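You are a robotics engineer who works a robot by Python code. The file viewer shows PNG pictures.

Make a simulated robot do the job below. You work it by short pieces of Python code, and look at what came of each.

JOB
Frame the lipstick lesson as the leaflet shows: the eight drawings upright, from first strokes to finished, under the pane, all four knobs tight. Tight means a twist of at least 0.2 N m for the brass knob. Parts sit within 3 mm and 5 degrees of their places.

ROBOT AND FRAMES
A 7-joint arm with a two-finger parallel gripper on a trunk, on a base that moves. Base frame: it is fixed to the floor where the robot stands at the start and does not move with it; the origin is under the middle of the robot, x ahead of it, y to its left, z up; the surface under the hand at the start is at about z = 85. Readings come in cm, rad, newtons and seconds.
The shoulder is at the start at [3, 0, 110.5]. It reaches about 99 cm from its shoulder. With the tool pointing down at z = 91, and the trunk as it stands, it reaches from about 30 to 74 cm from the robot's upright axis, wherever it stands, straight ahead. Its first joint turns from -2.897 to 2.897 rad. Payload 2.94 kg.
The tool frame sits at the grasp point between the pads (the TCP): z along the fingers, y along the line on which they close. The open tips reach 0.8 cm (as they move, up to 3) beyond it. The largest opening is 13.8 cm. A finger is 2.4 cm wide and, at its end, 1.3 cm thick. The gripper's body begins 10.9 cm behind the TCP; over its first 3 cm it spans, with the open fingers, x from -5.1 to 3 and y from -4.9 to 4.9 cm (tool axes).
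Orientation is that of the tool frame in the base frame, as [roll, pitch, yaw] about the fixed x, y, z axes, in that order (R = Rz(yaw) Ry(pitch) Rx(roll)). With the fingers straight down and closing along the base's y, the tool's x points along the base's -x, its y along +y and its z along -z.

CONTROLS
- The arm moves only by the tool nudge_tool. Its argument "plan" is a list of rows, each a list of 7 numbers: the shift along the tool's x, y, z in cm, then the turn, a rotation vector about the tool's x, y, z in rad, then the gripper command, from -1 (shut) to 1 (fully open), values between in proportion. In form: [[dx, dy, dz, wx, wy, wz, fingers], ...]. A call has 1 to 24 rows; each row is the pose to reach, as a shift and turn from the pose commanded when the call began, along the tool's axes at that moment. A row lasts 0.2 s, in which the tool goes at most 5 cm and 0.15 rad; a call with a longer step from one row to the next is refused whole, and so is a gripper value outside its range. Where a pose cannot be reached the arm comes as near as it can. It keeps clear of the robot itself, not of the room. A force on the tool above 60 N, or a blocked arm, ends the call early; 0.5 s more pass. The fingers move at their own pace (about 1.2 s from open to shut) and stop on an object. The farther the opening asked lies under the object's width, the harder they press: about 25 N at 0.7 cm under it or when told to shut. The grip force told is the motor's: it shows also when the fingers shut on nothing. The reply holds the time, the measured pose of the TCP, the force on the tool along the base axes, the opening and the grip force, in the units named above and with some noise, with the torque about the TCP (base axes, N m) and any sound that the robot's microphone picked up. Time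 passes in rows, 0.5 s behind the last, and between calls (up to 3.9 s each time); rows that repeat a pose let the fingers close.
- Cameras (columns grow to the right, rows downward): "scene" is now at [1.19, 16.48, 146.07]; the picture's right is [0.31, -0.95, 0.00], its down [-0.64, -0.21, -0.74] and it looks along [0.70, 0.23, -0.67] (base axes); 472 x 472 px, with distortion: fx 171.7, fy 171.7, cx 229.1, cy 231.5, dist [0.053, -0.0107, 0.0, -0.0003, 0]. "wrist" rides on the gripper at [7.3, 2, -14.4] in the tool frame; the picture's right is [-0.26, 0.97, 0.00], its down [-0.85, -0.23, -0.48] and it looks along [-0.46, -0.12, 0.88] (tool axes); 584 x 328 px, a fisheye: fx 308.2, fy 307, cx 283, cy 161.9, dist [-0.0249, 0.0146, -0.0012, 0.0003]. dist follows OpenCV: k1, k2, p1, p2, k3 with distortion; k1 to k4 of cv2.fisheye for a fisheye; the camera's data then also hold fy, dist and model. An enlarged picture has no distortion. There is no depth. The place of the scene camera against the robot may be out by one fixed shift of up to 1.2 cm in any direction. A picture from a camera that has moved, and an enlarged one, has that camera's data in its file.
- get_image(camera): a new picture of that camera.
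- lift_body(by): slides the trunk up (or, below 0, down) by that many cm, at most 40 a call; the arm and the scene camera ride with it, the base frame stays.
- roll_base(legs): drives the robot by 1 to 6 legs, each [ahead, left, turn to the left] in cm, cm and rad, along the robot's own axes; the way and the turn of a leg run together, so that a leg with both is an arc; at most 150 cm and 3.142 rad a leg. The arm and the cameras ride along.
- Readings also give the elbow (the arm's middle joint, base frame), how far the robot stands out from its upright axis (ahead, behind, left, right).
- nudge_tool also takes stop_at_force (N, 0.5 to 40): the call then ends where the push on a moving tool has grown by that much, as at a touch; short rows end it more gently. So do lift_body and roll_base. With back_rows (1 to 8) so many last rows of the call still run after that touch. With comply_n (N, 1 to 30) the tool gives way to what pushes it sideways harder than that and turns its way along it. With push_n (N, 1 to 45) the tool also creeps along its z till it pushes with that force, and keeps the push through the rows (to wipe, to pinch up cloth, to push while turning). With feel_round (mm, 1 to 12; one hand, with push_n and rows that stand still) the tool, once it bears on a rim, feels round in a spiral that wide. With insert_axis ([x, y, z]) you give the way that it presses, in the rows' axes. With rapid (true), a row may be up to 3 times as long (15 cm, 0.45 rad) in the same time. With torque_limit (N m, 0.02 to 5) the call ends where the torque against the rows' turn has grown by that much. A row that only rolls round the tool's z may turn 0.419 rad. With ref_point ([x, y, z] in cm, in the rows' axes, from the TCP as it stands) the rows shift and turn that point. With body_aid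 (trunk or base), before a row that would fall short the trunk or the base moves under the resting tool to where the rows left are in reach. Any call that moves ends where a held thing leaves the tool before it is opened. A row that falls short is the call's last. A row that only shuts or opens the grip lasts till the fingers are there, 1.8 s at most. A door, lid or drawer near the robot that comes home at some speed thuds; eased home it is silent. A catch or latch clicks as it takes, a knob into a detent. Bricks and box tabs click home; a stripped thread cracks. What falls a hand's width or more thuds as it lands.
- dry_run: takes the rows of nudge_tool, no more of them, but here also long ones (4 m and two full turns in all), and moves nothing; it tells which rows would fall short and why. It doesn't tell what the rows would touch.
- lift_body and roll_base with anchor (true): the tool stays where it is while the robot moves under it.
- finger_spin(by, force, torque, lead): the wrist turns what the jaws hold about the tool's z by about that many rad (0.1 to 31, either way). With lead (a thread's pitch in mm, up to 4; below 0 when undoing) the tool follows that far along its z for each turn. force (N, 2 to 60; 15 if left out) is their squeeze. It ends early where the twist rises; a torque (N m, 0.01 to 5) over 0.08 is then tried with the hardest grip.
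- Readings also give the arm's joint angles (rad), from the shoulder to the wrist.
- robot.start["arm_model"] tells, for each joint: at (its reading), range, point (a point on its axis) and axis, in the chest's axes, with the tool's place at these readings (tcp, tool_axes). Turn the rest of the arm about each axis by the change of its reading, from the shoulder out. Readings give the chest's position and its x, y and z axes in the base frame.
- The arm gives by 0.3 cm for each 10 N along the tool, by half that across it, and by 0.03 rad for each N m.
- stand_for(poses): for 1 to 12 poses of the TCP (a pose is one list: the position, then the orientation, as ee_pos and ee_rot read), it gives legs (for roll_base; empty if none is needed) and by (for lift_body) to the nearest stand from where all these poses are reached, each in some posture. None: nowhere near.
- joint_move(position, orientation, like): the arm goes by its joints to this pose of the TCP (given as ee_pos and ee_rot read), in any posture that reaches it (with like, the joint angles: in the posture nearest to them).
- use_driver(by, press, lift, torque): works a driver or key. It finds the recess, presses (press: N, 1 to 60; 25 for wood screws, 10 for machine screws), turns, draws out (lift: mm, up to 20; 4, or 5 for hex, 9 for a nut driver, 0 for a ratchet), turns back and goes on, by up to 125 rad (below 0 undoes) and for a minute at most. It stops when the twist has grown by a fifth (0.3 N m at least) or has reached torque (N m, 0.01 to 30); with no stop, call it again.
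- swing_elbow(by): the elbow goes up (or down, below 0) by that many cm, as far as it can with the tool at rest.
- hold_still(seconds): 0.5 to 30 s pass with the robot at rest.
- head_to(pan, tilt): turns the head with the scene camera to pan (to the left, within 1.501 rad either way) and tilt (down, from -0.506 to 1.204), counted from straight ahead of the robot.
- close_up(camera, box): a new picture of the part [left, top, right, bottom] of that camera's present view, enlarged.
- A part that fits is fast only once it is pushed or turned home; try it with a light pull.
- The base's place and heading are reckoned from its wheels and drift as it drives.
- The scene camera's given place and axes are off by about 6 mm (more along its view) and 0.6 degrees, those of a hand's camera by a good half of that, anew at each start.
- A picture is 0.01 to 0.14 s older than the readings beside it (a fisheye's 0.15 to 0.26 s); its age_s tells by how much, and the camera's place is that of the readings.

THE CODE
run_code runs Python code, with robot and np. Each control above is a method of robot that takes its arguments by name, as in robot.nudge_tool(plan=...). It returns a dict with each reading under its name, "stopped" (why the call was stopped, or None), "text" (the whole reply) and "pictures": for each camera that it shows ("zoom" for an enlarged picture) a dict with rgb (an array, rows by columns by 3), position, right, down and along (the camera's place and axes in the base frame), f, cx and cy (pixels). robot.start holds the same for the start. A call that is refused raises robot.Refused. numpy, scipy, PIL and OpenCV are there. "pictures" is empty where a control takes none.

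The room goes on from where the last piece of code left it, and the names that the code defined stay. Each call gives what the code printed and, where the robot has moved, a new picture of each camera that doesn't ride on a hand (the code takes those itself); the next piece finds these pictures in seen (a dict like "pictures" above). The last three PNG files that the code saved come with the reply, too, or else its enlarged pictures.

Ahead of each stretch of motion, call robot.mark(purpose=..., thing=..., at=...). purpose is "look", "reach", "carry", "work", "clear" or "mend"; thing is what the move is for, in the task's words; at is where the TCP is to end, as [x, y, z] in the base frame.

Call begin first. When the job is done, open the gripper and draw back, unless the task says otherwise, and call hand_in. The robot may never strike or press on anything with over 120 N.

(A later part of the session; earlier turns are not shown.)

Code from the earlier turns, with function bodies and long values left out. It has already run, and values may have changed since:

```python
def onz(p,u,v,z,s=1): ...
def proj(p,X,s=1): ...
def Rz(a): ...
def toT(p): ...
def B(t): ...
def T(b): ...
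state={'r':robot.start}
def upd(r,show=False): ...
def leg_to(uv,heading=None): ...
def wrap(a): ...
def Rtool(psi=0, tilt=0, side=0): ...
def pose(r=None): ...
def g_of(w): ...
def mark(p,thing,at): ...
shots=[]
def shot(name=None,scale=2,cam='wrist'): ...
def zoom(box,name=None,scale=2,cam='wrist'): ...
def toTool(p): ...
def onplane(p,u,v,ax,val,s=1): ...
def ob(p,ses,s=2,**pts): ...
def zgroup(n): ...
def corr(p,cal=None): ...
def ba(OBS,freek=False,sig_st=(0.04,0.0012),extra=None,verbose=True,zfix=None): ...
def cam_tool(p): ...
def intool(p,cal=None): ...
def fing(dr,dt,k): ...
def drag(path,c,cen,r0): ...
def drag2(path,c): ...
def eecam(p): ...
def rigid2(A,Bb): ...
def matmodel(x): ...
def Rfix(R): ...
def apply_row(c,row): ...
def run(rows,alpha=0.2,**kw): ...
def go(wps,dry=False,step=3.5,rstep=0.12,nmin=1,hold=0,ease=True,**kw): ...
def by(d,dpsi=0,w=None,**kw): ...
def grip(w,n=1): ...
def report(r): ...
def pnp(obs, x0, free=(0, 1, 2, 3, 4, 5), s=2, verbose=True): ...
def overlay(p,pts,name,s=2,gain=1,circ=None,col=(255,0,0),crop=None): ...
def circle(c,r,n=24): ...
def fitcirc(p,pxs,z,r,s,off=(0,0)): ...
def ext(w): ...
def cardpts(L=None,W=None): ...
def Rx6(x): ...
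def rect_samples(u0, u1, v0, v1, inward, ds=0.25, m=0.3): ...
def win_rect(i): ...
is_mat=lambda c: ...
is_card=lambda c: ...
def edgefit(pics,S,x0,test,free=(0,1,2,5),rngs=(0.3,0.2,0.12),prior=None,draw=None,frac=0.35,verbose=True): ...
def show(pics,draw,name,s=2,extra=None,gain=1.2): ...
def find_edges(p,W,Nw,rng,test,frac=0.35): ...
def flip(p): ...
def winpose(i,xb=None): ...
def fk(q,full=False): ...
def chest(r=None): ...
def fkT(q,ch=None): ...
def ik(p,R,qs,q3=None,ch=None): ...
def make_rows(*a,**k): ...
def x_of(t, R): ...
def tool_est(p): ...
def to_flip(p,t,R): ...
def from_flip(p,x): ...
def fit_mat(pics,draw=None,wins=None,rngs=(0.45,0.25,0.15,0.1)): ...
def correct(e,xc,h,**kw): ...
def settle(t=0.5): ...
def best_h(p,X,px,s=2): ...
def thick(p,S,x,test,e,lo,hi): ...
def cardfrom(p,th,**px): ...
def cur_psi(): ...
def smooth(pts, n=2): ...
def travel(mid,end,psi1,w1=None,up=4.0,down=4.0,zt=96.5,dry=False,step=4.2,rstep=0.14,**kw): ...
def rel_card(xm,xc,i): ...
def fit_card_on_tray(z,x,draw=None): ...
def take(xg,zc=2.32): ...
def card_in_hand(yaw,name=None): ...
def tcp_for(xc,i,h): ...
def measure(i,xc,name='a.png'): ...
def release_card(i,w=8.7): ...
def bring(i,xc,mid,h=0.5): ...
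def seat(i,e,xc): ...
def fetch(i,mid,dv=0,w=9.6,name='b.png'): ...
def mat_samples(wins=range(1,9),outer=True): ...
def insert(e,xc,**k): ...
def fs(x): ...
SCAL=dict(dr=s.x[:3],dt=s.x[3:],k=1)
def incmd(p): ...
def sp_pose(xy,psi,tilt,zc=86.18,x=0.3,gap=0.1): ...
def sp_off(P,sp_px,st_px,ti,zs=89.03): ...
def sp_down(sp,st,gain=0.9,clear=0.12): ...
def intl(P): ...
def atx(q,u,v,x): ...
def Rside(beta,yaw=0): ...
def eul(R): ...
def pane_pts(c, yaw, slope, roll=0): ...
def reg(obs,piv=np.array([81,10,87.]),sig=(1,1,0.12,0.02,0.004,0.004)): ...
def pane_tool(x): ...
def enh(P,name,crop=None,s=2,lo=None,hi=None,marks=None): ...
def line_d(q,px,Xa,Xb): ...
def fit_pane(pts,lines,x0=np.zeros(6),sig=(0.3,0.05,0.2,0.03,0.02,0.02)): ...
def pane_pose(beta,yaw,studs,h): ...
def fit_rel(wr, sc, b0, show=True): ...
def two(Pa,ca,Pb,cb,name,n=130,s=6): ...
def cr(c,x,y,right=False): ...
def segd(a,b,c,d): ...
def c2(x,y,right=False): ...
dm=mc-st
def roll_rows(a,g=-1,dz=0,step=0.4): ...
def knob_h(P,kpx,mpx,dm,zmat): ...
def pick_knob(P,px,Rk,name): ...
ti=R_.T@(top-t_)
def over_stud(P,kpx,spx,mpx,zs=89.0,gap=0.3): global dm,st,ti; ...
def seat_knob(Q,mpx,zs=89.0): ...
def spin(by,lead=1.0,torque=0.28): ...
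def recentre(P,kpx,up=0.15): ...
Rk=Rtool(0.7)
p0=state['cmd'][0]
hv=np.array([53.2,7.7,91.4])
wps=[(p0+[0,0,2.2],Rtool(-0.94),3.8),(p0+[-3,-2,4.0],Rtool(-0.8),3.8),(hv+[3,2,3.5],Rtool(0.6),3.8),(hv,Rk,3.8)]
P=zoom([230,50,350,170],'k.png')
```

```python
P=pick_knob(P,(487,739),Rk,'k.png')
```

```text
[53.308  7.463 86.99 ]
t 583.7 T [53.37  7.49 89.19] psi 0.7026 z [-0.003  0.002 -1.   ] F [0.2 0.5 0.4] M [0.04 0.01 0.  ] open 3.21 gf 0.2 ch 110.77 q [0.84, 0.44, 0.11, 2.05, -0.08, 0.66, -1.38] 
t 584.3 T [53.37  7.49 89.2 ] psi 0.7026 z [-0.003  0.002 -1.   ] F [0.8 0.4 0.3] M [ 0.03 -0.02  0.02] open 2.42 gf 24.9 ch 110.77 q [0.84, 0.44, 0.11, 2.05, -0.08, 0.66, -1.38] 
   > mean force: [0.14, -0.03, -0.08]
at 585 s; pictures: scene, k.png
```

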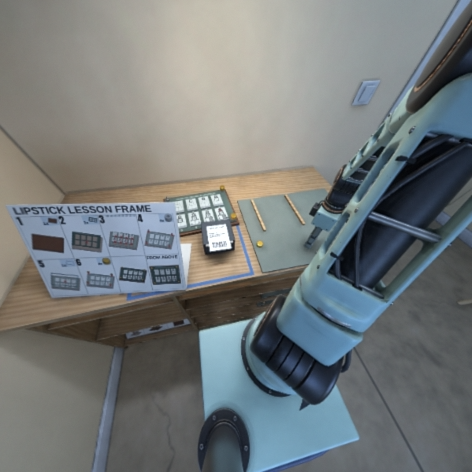

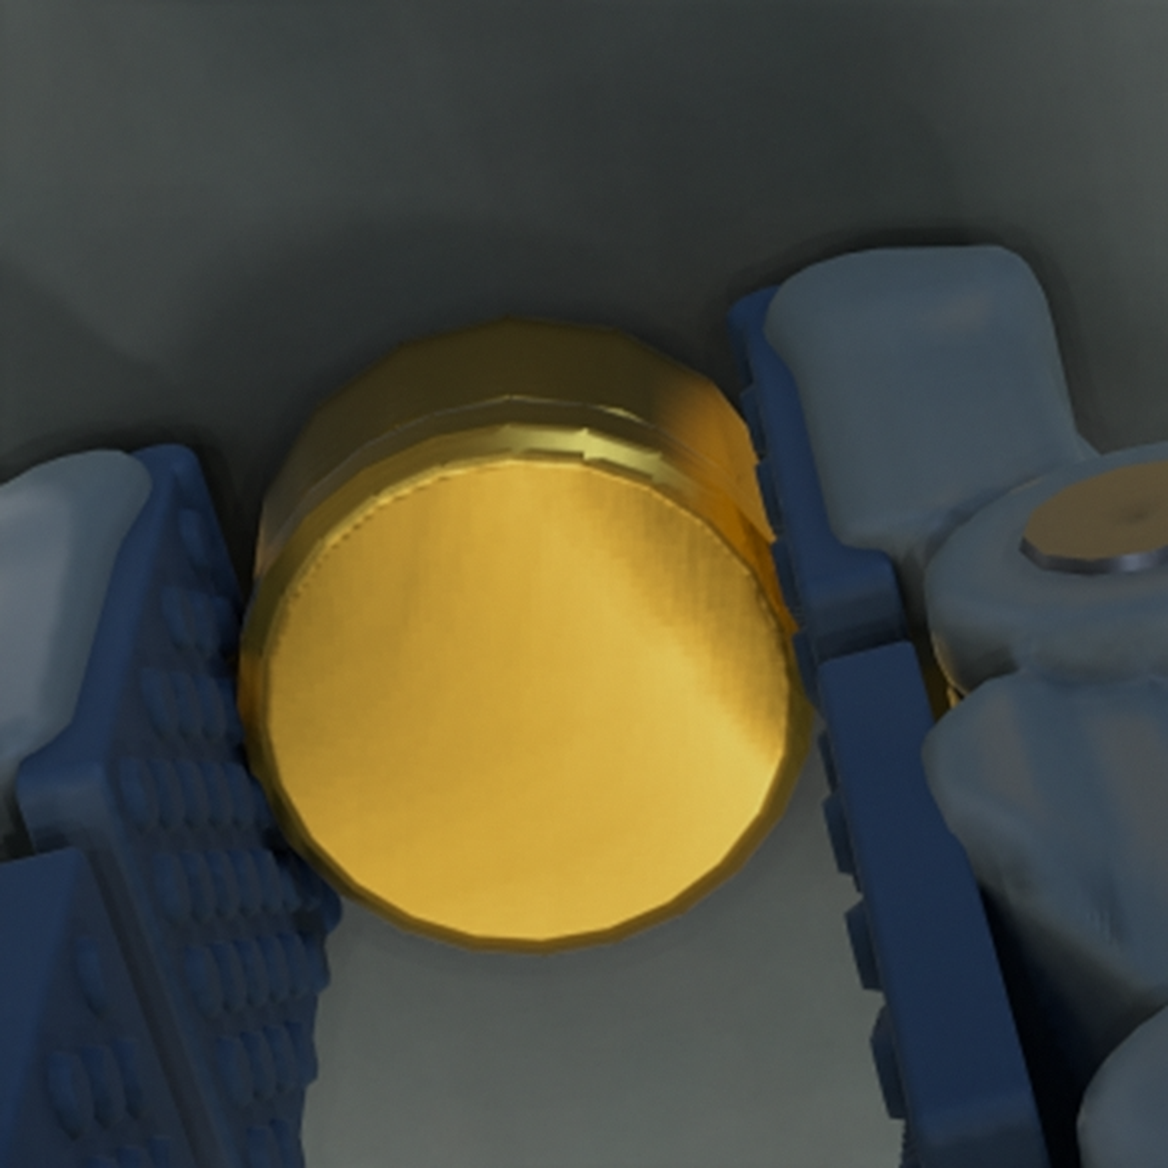

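```python
t_,R_=state['cmd']; ti=R_.T@(onz(incmd(P),528.5,701,86.99,2)-t_); print(ti)
print(state['r']['elbow'], T(state['r']['elbow']))
```

```text
[-0.028 -0.003  2.102]
[26.19, 32.36, 142.29] [ 34.904  22.689 142.29 ]
at 585 s; pictures: none, as the robot has not moved
```

```python
c0,C0=chest(); print(c0)
A=np.array([58.9,55.4,111.6]); Bq=np.array([60.1,63.4,111.6]); dl=(Bq-A)/np.linalg.norm(Bq-A)
edge=np.array([A+dl*s for s in np.linspace(0,32,65)])
def clear(pts):
    X=np.concatenate([np.linspace(pts[i],pts[i+1],20) for i in range(len(pts)-1)])
    D=np.linalg.norm(X[:,None]-edge[None],axis=2); i,j=np.unravel_index(D.argmin(),D.shape); return D.min().round(1),X[i].round(1)
q0=np.array([-0.028,1.171,-0.099,0.579,0.094,1.396,0.908])
for v,dz in [(54,0),(54,4),(57,0),(60,0),(60,4),(60,8)]:
  for p,ps in [((89.95,63.5,91.5),0.),((86,v+3,95),0.),((69.65,62.05,91.5),-1.)]:
    ch=(np.array([c0[0],v,c0[2]+dz]),C0)
    q,e=ik(np.array(p,float),Rtool(ps),q0,q3=0,ch=ch); a,Ra,pts=fkT(q,ch)
    print(v,dz,p,'err',e.round(2),'q',q.round(2),'elbow',pts[3].round(1),clear(pts))
print(pts.round(1))
```

```text
[ 19.338  36.271 110.78 ]
54 0 (89.95, 63.5, 91.5) err 0.0 q [ 0.37  2.21 -0.   -0.36 -0.05  1.3   0.55] elbow [ 55.8  57.3 124.1] (np.float64(12.7), array([ 58.8,  57.7, 124.3]))
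54 0 (86, 57, 95) err 0.0 q [ 0.49  1.99 -0.   -0.03 -0.04  1.2   0.47] elbow [ 52.2  53.5 131.2] (np.float64(19.2), array([ 60.2,  54.1, 130.7]))
54 0 (69.65, 62.05, 91.5) err 0.0 q [ 0.42  1.62 -0.    0.74 -0.01  0.79  1.62] elbow [ 42.9  55.3 140.5] (np.float64(9.6), array([ 69.6,  62. , 111.7]))
54 4 (89.95, 63.5, 91.5) err 0.0 q [ 0.38  2.25 -0.   -0.32 -0.06  1.23  0.56] elbow [ 56.3  57.2 126.8] (np.float64(15.0), array([ 60. ,  57.8, 126.6]))
54 4 (86, 57, 95) err 0.0 q [ 0.49  2.03 -0.    0.   -0.05  1.12  0.48] elbow [ 53.   53.4 133.9] (np.float64(21.1), array([ 68. ,  54.8, 130.6]))
54 4 (69.65, 62.05, 91.5) err 0.0 q [ 0.42  1.7  -0.    0.76 -0.04  0.7   1.64] elbow [ 45.   55.4 142.9] (np.float64(9.6), array([ 69.6,  62. , 111.7]))
57 0 (89.95, 63.5, 91.5) err 0.0 q [ 0.42  2.19 -0.   -0.32 -0.05  1.29  0.51] elbow [ 55.6  58.7 124.7] (np.float64(13.2), array([ 59.3,  59.1, 124.8]))
57 0 (86, 60, 95) err 0.0 q [ 0.49  1.99 -0.   -0.03 -0.04  1.2   0.47] elbow [ 52.2  56.5 131.2] (np.float64(19.1), array([ 60.2,  57.1, 130.7]))
57 0 (69.65, 62.05, 91.5) err 0.0 q [ 0.48  1.61 -0.    0.76 -0.01  0.78  1.55] elbow [ 42.7  57.1 140.7] (np.float64(9.6), array([ 69.6,  62. , 111.7]))
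60 0 (89.95, 63.5, 91.5) err 0.0 q [ 0.47  2.18 -0.   -0.3  -0.05  1.28  0.47] elbow [ 55.5  60.2 125.1] (np.float64(13.6), array([ 59.2,  60.4, 125.2]))
60 0 (86, 63, 95) err 0.0 q [ 0.49  1.99 -0.   -0.03 -0.04  1.2   0.47] elbow [ 52.2  59.5 131.2] (np.float64(19.1), array([ 60.8,  60.2, 130.7]))
60 0 (69.65, 62.05, 91.5) err 0.0 q [ 0.54  1.61 -0.    0.77 -0.01  0.78  1.49] elbow [ 42.5  58.8 140.8] (np.float64(9.6), array([ 69.6,  62. , 111.7]))
60 4 (89.95, 63.5, 91.5) err 0.0 q [ 0.47  2.22 -0.   -0.27 -0.06  1.2   0.47] elbow [ 56.1  60.1 127.7] (np.float64(15.8), array([ 60.4,  60.4, 127.4]))
60 4 (86, 63, 95) err 0.0 q [ 0.49  2.03 -0.    0.   -0.05  1.12  0.48] elbow [ 53.   59.4 133.9] (np.float64(20.7), array([ 69.1,  60.9, 130.1]))
60 4 (69.65, 62.05, 91.5) err 0.0 q [ 0.54  1.68 -0.    0.78 -0.04  0.69  1.51] elbow [ 44.7  58.6 143.2] (np.float64(9.6), array([ 69.6,  62. , 111.7]))
60 8 (89.95, 63.5, 91.5) err 0.0 q [ 0.47  2.28 -0.   -0.26 -0.07  1.14  0.48] elbow [ 56.8  60.1 129.8] (np.float64(17.7), array([ 61.7,  60.4, 129.2]))
60 8 (86, 63, 95) err 0.0 q [ 0.49  2.08 -0.    0.03 -0.06  1.05  0.49] elbow [ 54.   59.3 136.3] (np.float64(22.0), array([ 70.8,  61. , 130.7]))
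60 8 (69.65, 62.05, 91.5) err 0.0 q [ 0.54  1.77 -0.    0.79 -0.07  0.6   1.54] elbow [ 46.9  58.4 145.3] (np.float64(9.6), array([ 69.6,  62. , 111.7]))
[[ 22.3  60.  104.8]
 [ 22.3  60.  118.8]
 [ 28.9  59.4 127.3]
 [ 46.9  58.4 145.3]
 [ 56.1  59.5 138.1]
 [ 69.6  62.  118.7]
 [ 69.6  62.  111.7]]
at 585 s; pictures: none, as the robot has not moved
```

```python
p0=state['cmd'][0]
wps=[(p0+[0,0,2.0],Rk),(p0+[3,2.5,5.0],Rtool(0.85)),((70,23,95.3),Rtool(1.7)),((85,41,95.3),Rtool(2.6))]
go(wps,dry=True,step=2.5,rstep=0.12)
mark('carry','brass knob',[89.95,63.5,92.5])
r=go(wps,step=2.5,rstep=0.12)
if not r['stopped'] and r['opening']>2.2:
    leg=leg_to((19.5,54)); print(leg)
    r=upd(robot.roll_base(legs=[leg])); settle(); state['cmd']=pose(); report(state['r']); print(r['stopped'],state['r']['robot x, y, heading'])
P=shot('w.png')
```

```text
21 every row is in reach
t 589.5 T [85.03 40.92 95.36] psi 2.5946 z [-0.001 -0.001 -1.   ] F [-0.3 -0.  -0.3] M [ 0.01  0.02 -0.02] open 2.42 gf 25.2 ch 110.77 q [0.21, 0.9, 0.56, 1.12, -0.46, 1.24, -2.28] 
[-0.04365705313564873, 17.712090594945803, 0.0]
t 595.9 T [85.02 56.49 95.3 ] psi 2.5896 z [ 0.001 -0.001 -1.   ] F [-0.2 -0.8  0.8] M [-0.01  0.01  0.  ] open 2.42 gf 24.5 ch 110.94 q [0.21, 0.9, 0.56, 1.12, -0.46, 1.24, -2.28] 
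   > mean force: [0.22, 0.04, -0.41]
   > stops so far: 1
stopped in leg 1: the robot was blocked (no touch is felt but through what it carries); the commanded pose is now the measured one [2.58, 55.77, 0.304]
at 596 s; pictures: scene, w.png
```

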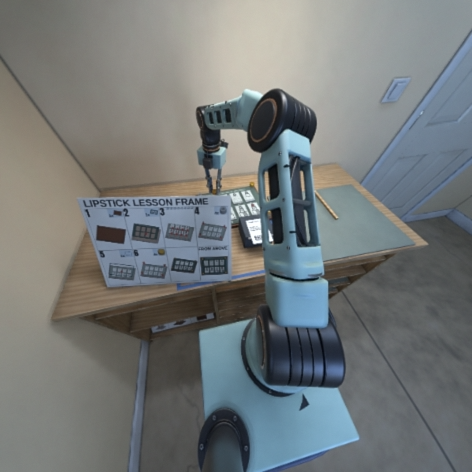

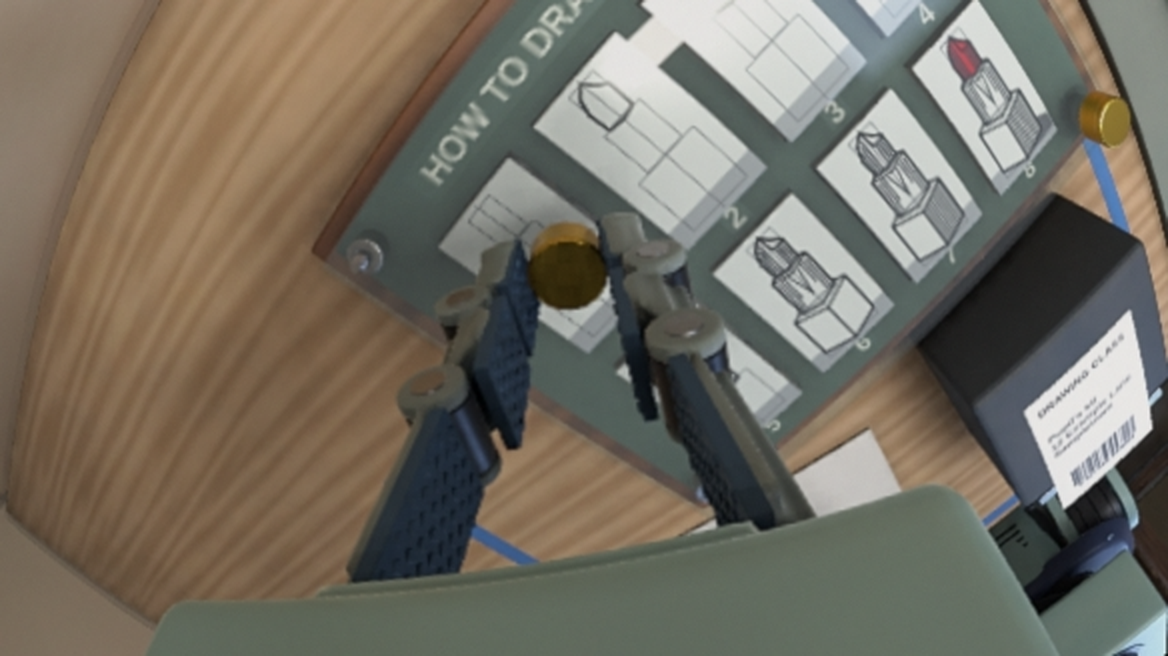

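```python
print(state['r']['text'])
S=shot('s.png',cam='scene')
Z=zoom([120,250,300,430],'z.png',cam='scene')
```

```text
time_s: 595.9
ee_pos: [63.41, 79.99, 95.3]
ee_rot: [3.141, -0.001, -0.238]
ft_force: [0.0, -0.8, 0.8]
mean force: [0.22, 0.04, -0.41]
ft_torque: [-0.01, 0.01, 0.0]
opening: 2.42
gripper_force: 24.5
joint angles: [0.213, 0.902, 0.564, 1.119, -0.461, 1.239, -2.276]
elbow: [34.98, 61.15, 130.89]
trunk travel left (down, up): [-32.9, 12.5]
robot x, y, heading: [2.58, 55.77, 0.304]
stands out: [73.0, 28.3, 28.3, 28.3]
chest position: [2.28, 55.7, 110.94]
chest axes: [[0.9529, 0.3031, -0.0001], [-0.3031, 0.9529, 0.0], [0.0001, 0.0, 1.0]]
head pan, tilt: [-0.199, 0.899]
stops so far: 1
at 596 s; pictures: s.png, z.png
```

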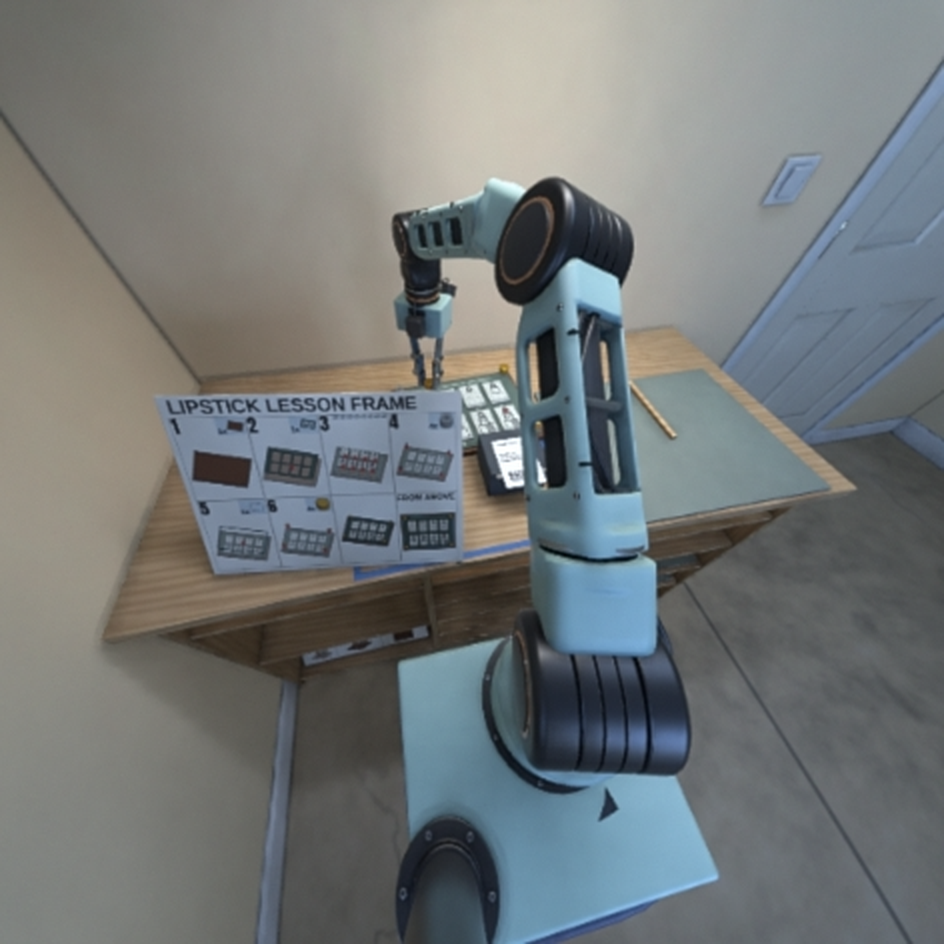

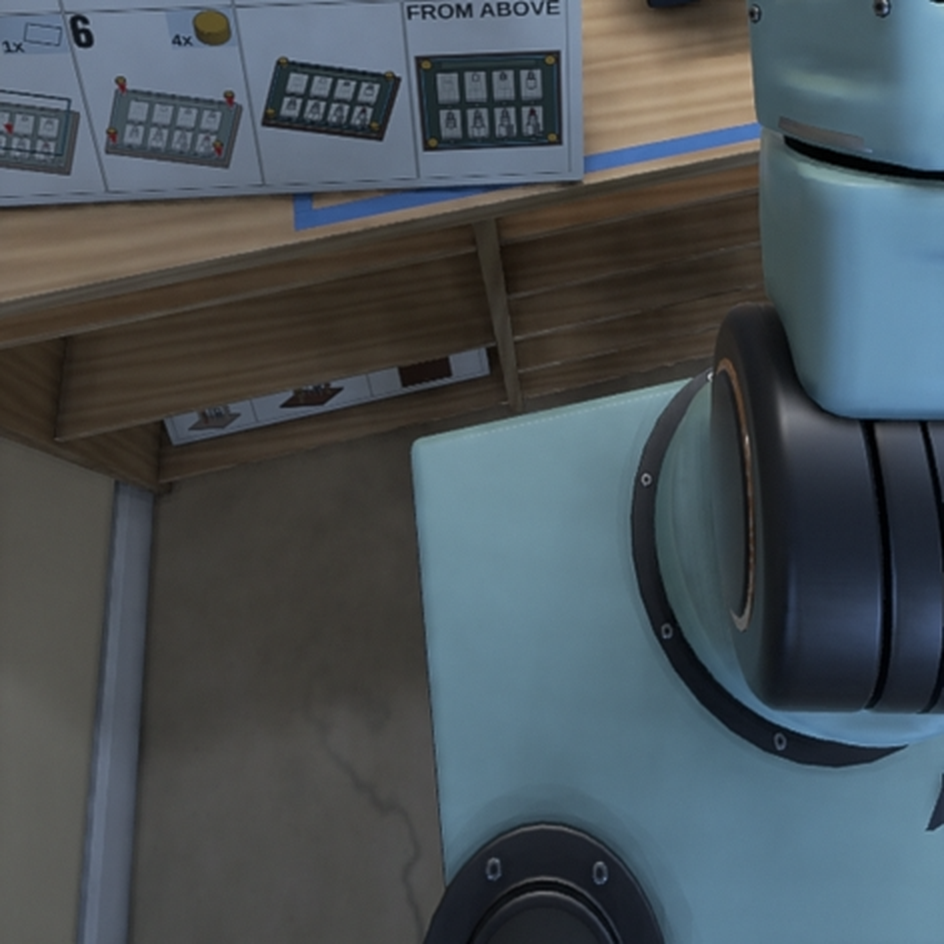

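```python
c=corr(Z,SCAL)
for z in (0,3,6): print('upright foot',z,onz(c,515,412,z,2).round(1),'left foot',onz(c,160,495,z,2).round(1))
print('upright top',onz(c,485,220,80,2).round(1),onz(c,485,220,78,2).round(1))
print('desk edge',onz(c,0,303,85.3,2).round(1),onz(c,750,140,85.3,2).round(1))
x,y,h=state['r']['robot x, y, heading']; print('base',T([x,y,0]))
cs=corr(S,SCAL)
print('leaflet top right',onz(cs,461,391,111.6,2).round(1),'top left',onz(cs,155,396,111.6,2).round(1),'foot',onz(cs,463,561,85.3,2).round(1),onz(cs,215,574,85.3,2).round(1))
old=[s for s in shots if s['rgb'].shape[0]==472][-3]; co=corr(old,SCAL)
print(old['id'],'before: top right',onz(co,349,404,111.6,2).round(1),'top left',onz(co,13,409,111.6,2).round(1),'foot',onz(co,373,579,85.3,2).round(1),onz(co,103,595,85.3,2).round(1))
cw=incmd(P); print('BL stud',onz(cw,356,262,89.0,2),'FR knob',onz(cw,1113,122,89.6,2))
```

```text
upright foot 0 [47.2 64.4  0. ] left foot [ 47.1 112.5   0. ]
upright foot 3 [46.7 64.4  3. ] left foot [ 46.5 111.5   3. ]
upright foot 6 [46.1 64.4  6. ] left foot [ 46.  110.5   6. ]
upright top [45.2 64.  80. ] [45.9 64.  78. ]
desk edge [44.1 93.7 85.3] [45.1 45.2 85.3]
base [19.679 52.246  0.   ]
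leaflet top right [ 59.2  54.9 111.6] top left [ 65.6  95.8 111.6] foot [44.7 57.2 85.3] [51.3 98.6 85.3]
275 before: top right [ 59.4  54.9 111.6] top left [ 65.8  95.9 111.6] foot [44.7 57.1 85.3] [51.2 99.  85.3]
BL stud [90.232 63.053 89.   ] FR knob [71.715 34.691 89.6  ]
at 596 s; pictures: none, as the robot has not moved
```

```python
ps=2.8; stB=np.array([90.23,63.05,89.0])
hv=stB+np.array([1.2*np.cos(ps),1.2*np.sin(ps),5.7])
go([(hv,Rtool(ps)),(stB+[0,0,2.4],Rtool(ps))],dry=True,step=2)
ch=chest(); q,e=ik(stB+[0,0,2.4],Rtool(ps),np.array(state['r']['joint angles']),ch=ch); print(q.round(2),e,clear(fkT(q)[2]))
mark('carry','brass knob',stB+[0,0,2.8])
r=go([(hv,Rtool(ps))],step=1.8); settle()
P=zoom([240,70,330,160],'k.png')
```

```text
7 every row is in reach
[ 0.45  2.27  0.33 -0.4  -0.36  1.35 -2.13] 9.529981174694058e-05 (np.float64(11.2), array([ 58.4,  54.2, 122.8]))
t 597.4 T [89.   63.55 94.66] psi 2.7976 z [-0.001 -0.005 -1.   ] F [-0.4  0.1 -0.8] M [0.02 0.   0.02] open 2.42 gf 24.9 ch 110.95 q [0.02, 1.09, 0.57, 0.75, -0.52, 1.4, -2.44] 
   > stops so far: 1
at 598 s; pictures: scene, k.png
```

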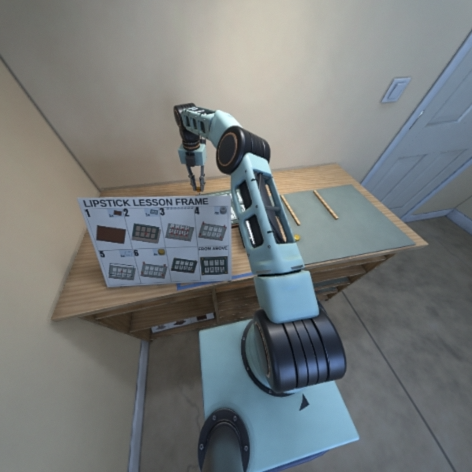

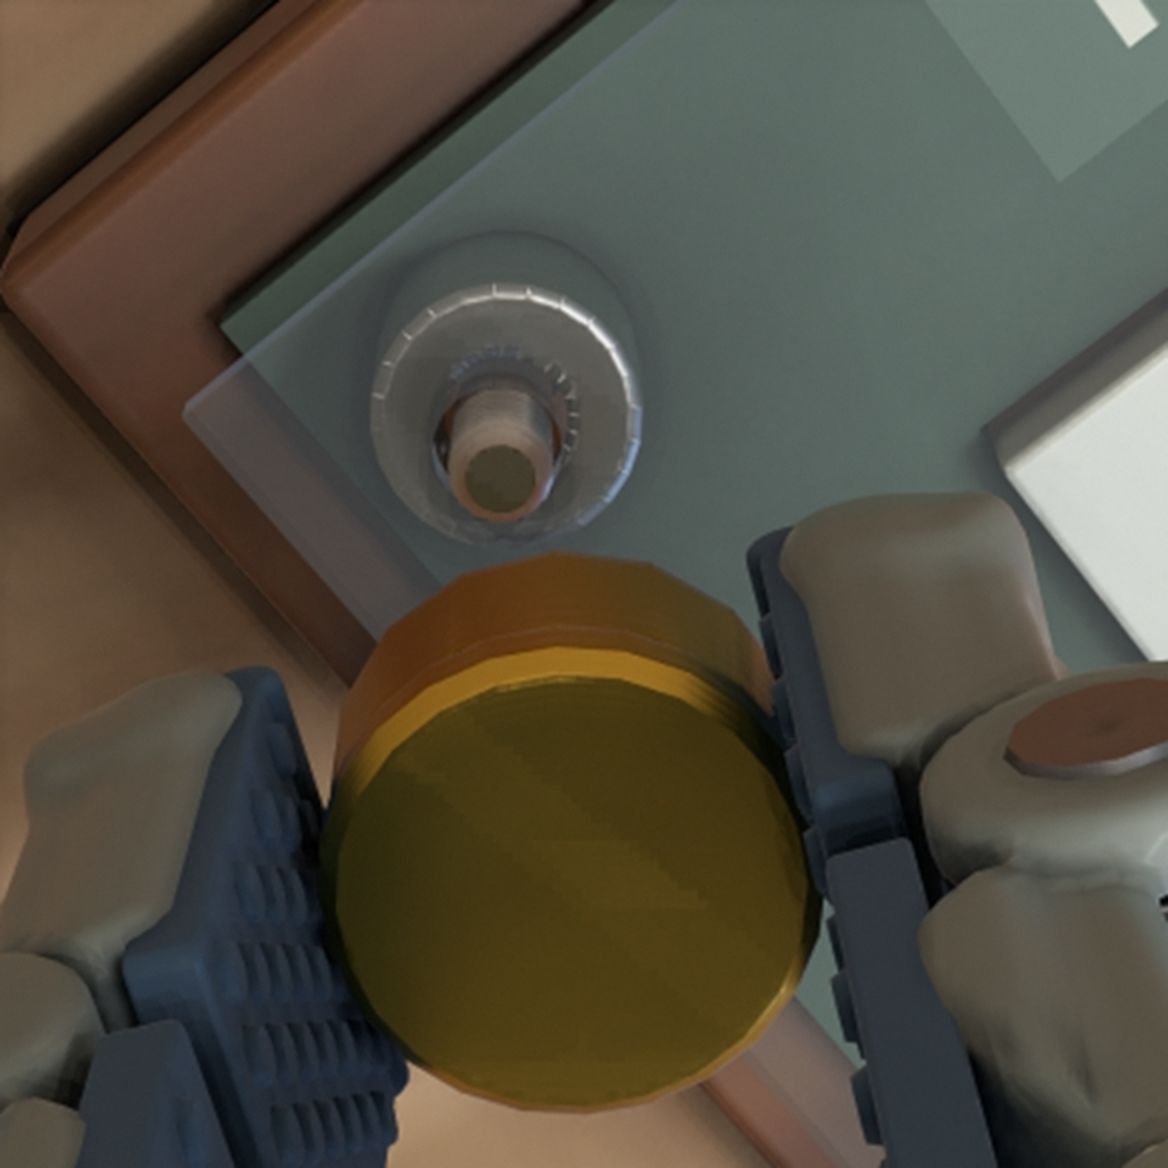

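```python
Q=over_stud(P,(573,892),(500,479),(220,324))
```

```text
ti [-0.041 -0.001  2.102] stud [90.029 63.286 89.   ] mat corner [ 1.178  1.304 -2.33 ]
t 599.0 T [90.1  63.3  92.73] psi 2.7956 z [-0.002 -0.003 -1.   ] F [ 1.   0.3 -0.9] M [ 0.03 -0.03 -0.02] open 2.42 gf 24.6 ch 110.95 q [0.01, 1.15, 0.56, 0.68, -0.52, 1.4, -2.46] 
   > stops so far: 1
[[270.87  573.632]]
at 599 s; pictures: scene, o.png
```

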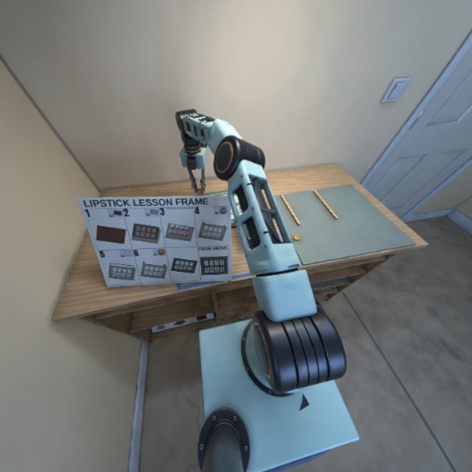

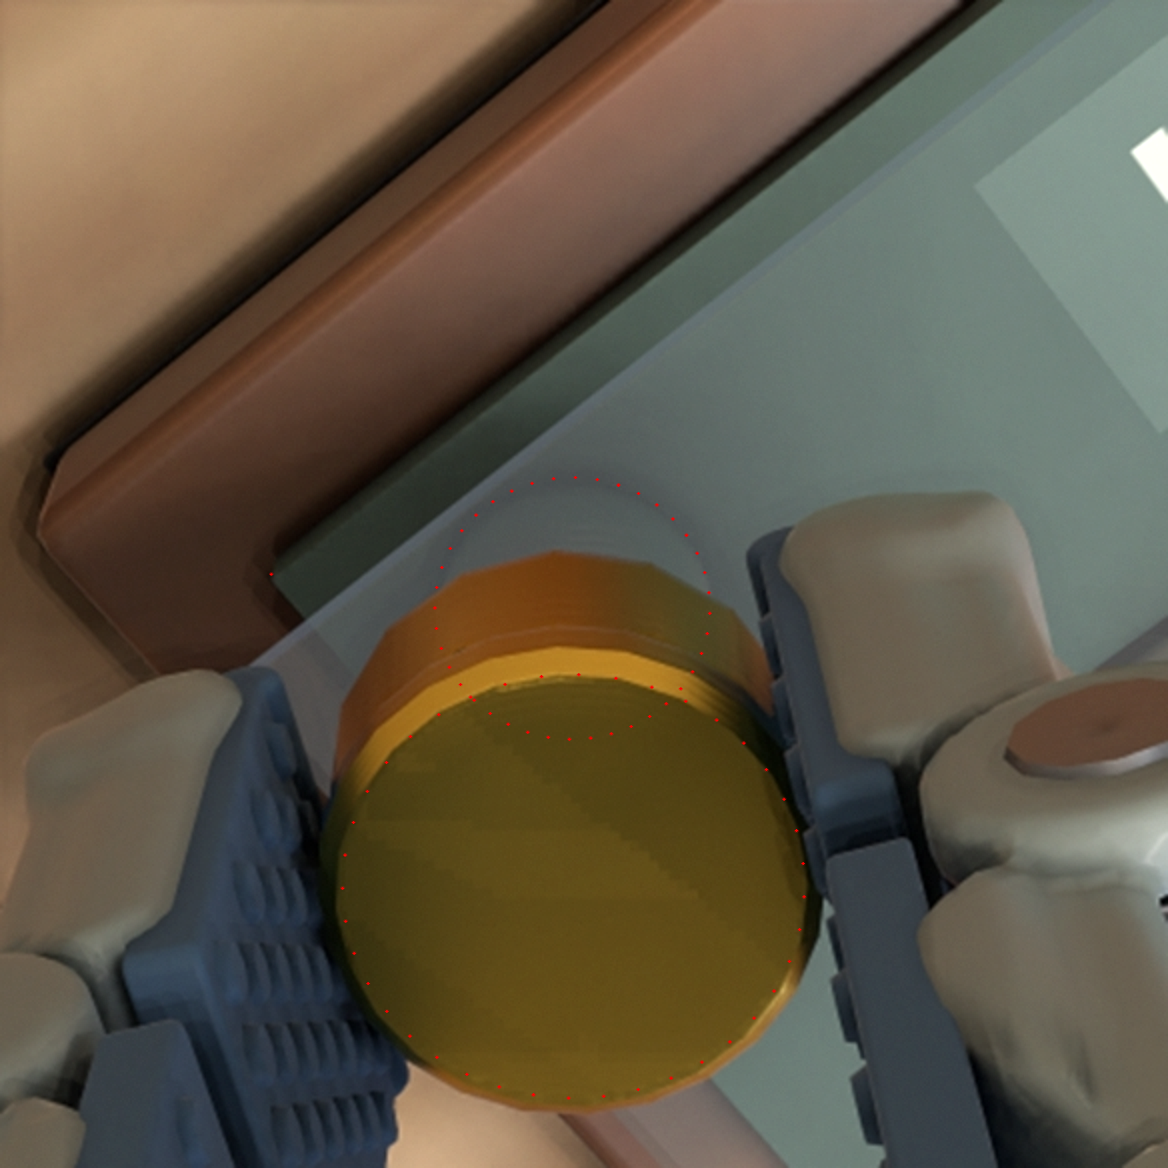

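```python
r=seat_knob(Q,(273,573)); print(r['stopped'])
P=zoom([240,70,330,160],'k.png')
```

```text
correct [ 0.01  -0.023  0.   ]
t 601.4 T [90.14 63.31 92.12] psi 2.7956 z [-0.002 -0.003 -1.   ] F [-1.2 -1.3  0. ] M [-0.01  0.01 -0.01] open 2.42 gf 24.9 ch 110.94 q [0.01, 1.16, 0.56, 0.69, -0.52, 1.39, -2.46] STOP
   > stops so far: 1
   > stopped in row 7: the force on the tool changed by as much as was asked; the commanded pose now lies on the row's line, as far along as the tool got
sank 0.6672620127834676
stopped in row 7: the force on the tool changed by as much as was asked; the commanded pose now lies on the row's line, as far along as the tool got
at 601 s; pictures: scene, k.png
```

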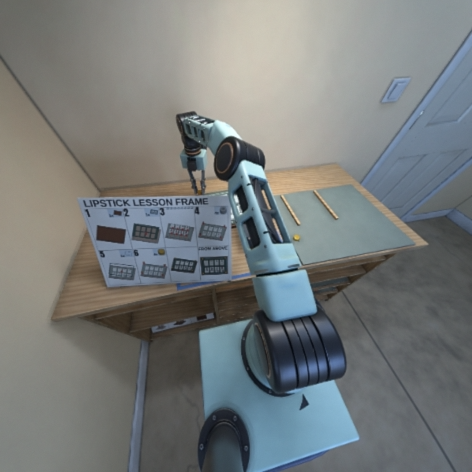

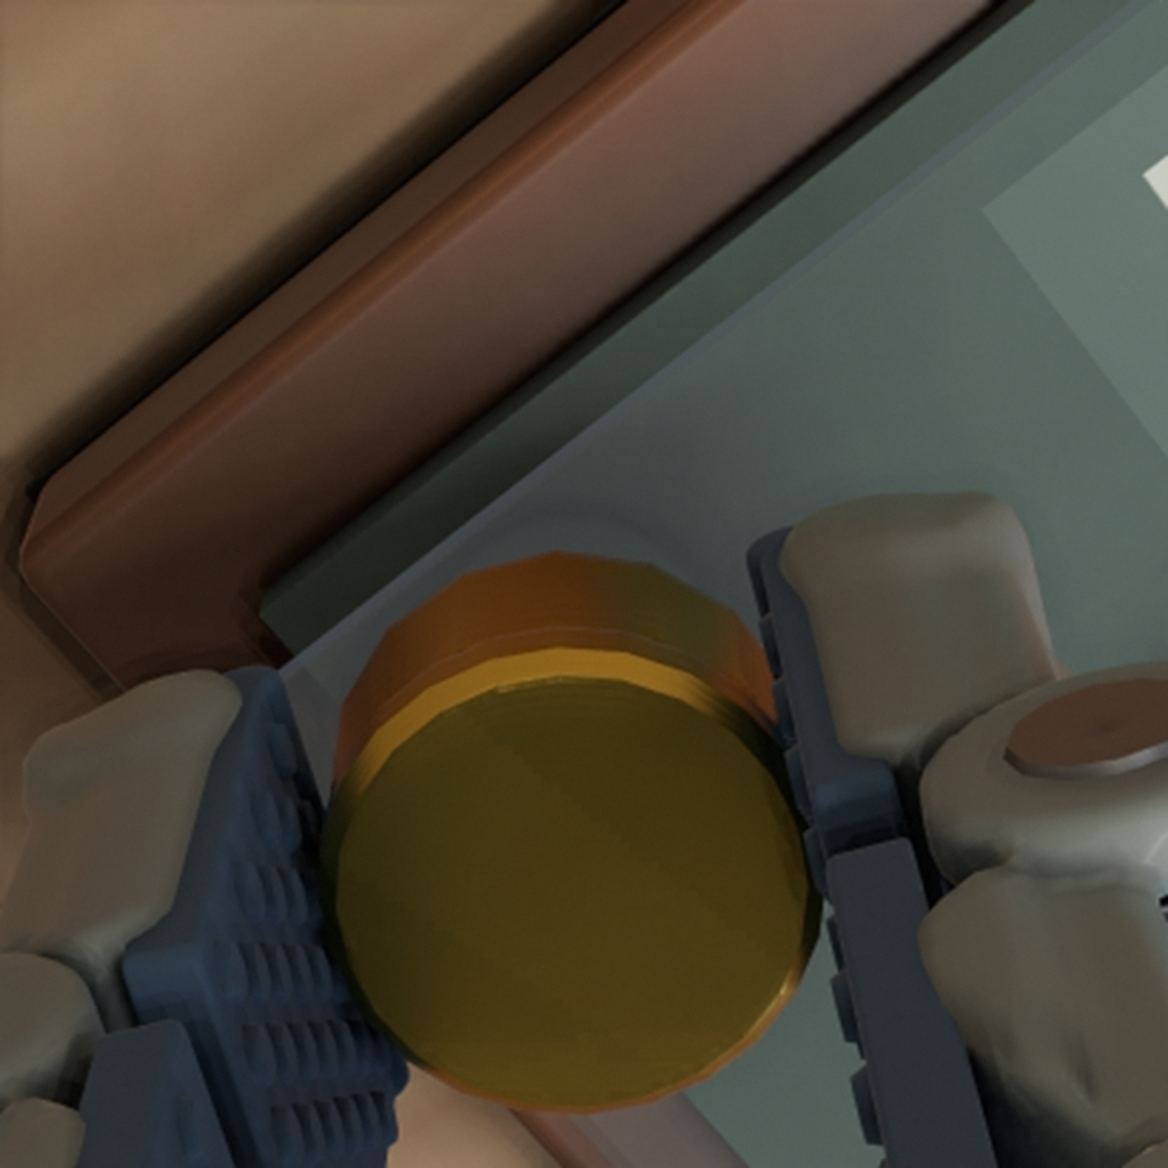

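```python
mark('work','brass knob',state['cmd'][0]-[0,0,0.45])
r=run(roll_rows(5.2),push_n=2.5,torque_limit=0.3); print(r['stopped'])
P=zoom([240,70,330,160],'k.png')
```

```text
t 604.9 T [90.11 63.26 92.02] psi -2.4006 z [ 0.003 -0.002 -1.   ] F [ 0.8 -0.4  2. ] M [-0.04  0.01  0.03] open 2.42 gf 25.3 ch 110.95 q [-0.26, 1.12, -0.26, 0.7, 0.24, 1.34, 2.48] 
   > stops so far: 1
None
at 605 s; pictures: scene, k.png
```

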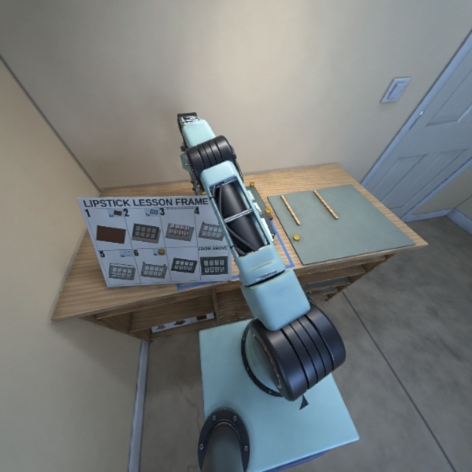

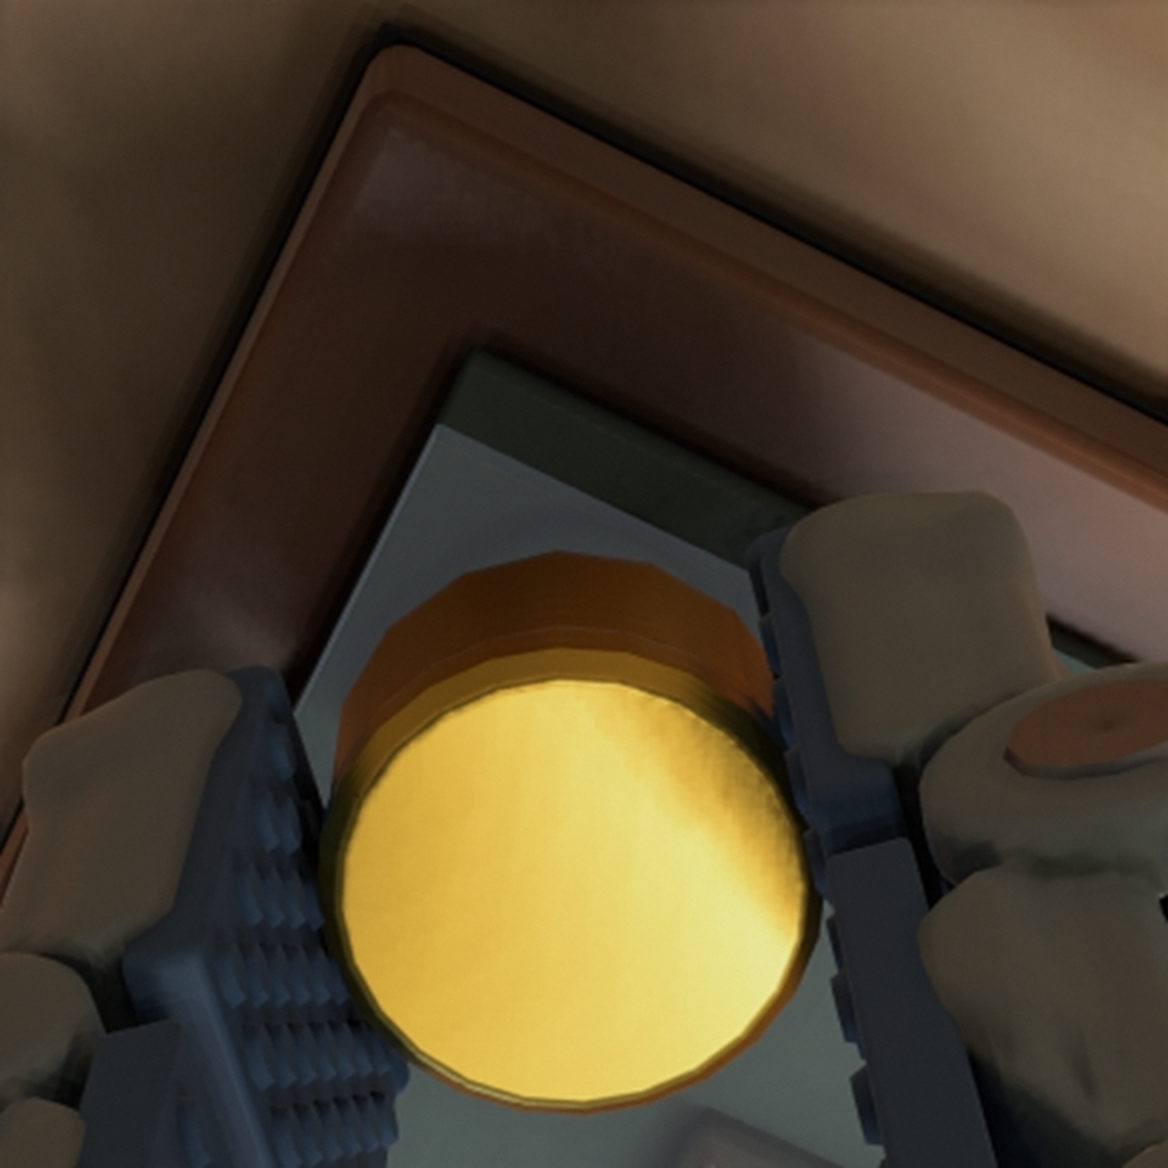

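```python
r=spin(31); print(r['text'][-400:])
P=zoom([230,50,350,170],'k.png')
```

```text
t 668.6 T [90.03 63.32 91.7 ] psi -2.5796 z [ 0.003 -0.003 -1.   ] F [ 0.2  0.8 -0.6] M [-0.    0.02  0.02] open 3.75 gf 0.1 ch 110.94 q [-0.29, 1.13, -0.36, 0.71, 0.33, 1.35, 2.63] 
   > mean force: [0.04, -0.13, -0.18]
   > stops so far: 1
   > fingers rolled: 19.024
   > strokes: 7
-0.291, 1.126, -0.361, 0.707, 0.332, 1.346, 2.628]
elbow: [33.87, 74.86, 123.63]
trunk travel left (down, up): [-32.9, 12.5]
robot x, y, heading: [2.56, 55.78, 0.305]
stands out: [79.8, 28.3, 28.3, 28.3]
chest position: [2.26, 55.71, 110.94]
chest axes: [[0.9529, 0.3033, 0.0], [-0.3033, 0.9529, 0.0], [0.0, 0.0, 1.0]]
head pan, tilt: [-0.199, 0.899]
stops so far: 1
fingers rolled: 19.024
strokes: 7
at 669 s; pictures: scene, k.png
```

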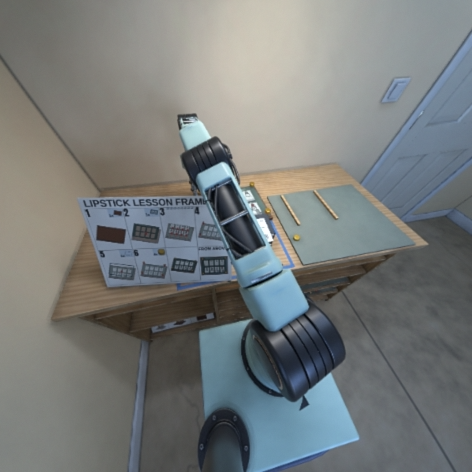

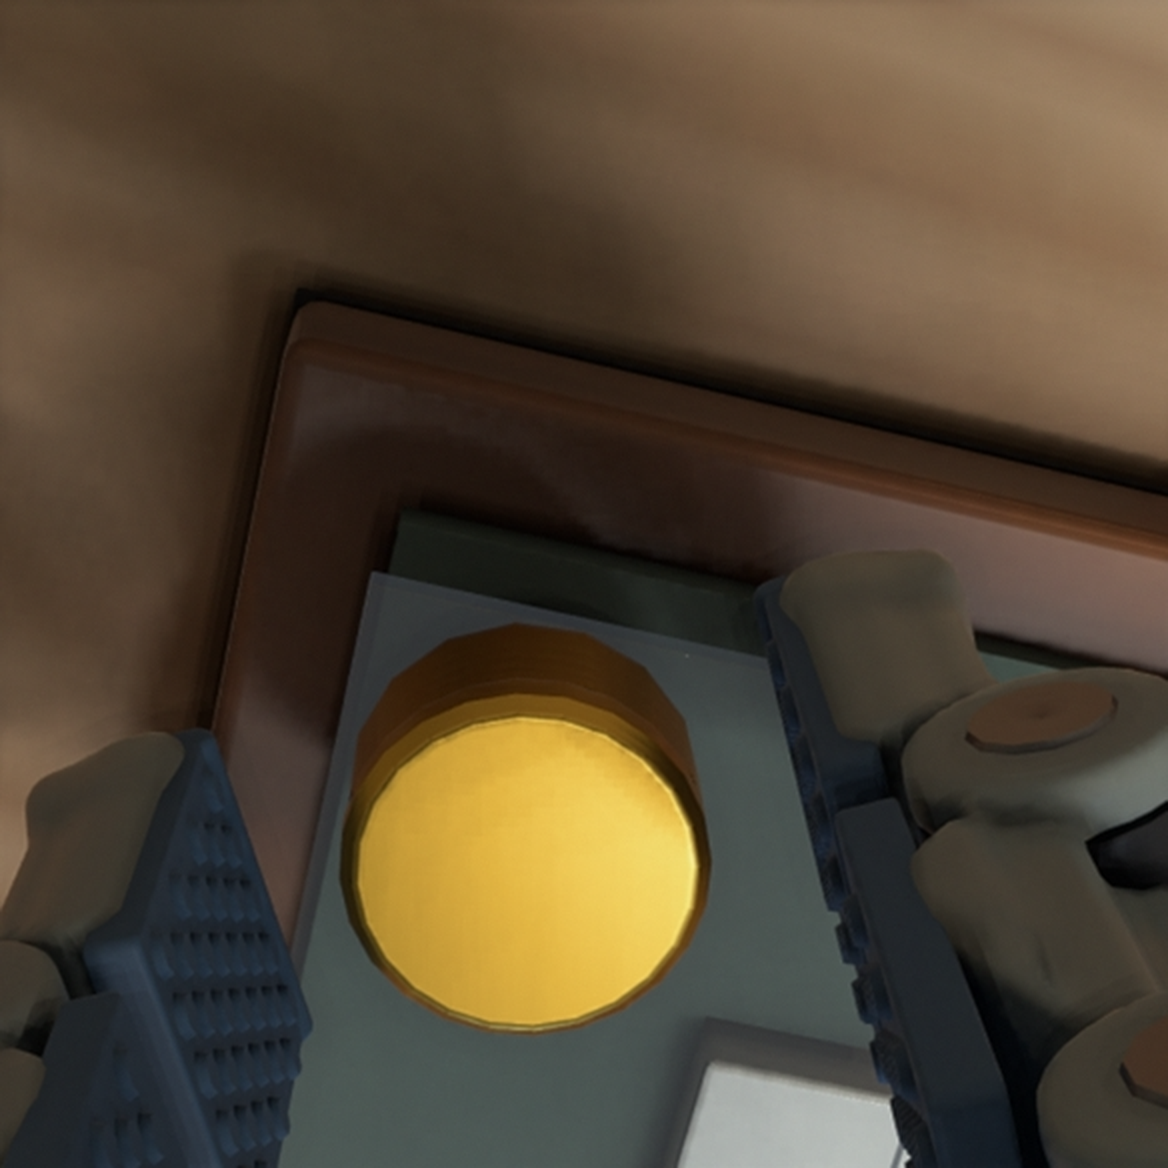

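```python
t_,R_=state['cmd']; kt=onz(incmd(P),528,870,89.62,2); print(kt,t_,R_.T@(kt-t_))
knob_h(P,(528,870),(402,513),dm*[1,1,0],86.6)
```

```text
[90.035 63.29  89.62 ] [90.029 63.319 91.7  ] [-0.013  0.02   2.08 ]
axis [90.05 63.3  86.6 ] top z 89.66 miss [ 0.   -0.01] gap over pane 0.16
at 669 s; pictures: none, as the robot has not moved
```

```python
r=spin(15); print(r['stopped'])
P=zoom([230,50,350,170],'k.png')
```

```text
t 704.6 T [90.07 63.31 91.66] psi 0.0826 z [ 0.002 -0.004 -1.   ] F [ 0.1 -0.3 -0.1] M [-0.03 -0.02  0.  ] open 3.79 gf 0.0 ch 110.94 q [-0.15, 1.11, 0.04, 0.7, -0.04, 1.33, 0.1] STOP
   > mean force: [0.01, 0.09, -0.1]
   > stops so far: 1
   > fingers rolled: 3.211
   > strokes: 5
   > stopped: the twist at the wrist rose to the torque asked for
the twist at the wrist rose to the torque asked for
at 705 s; pictures: scene, k.png
```

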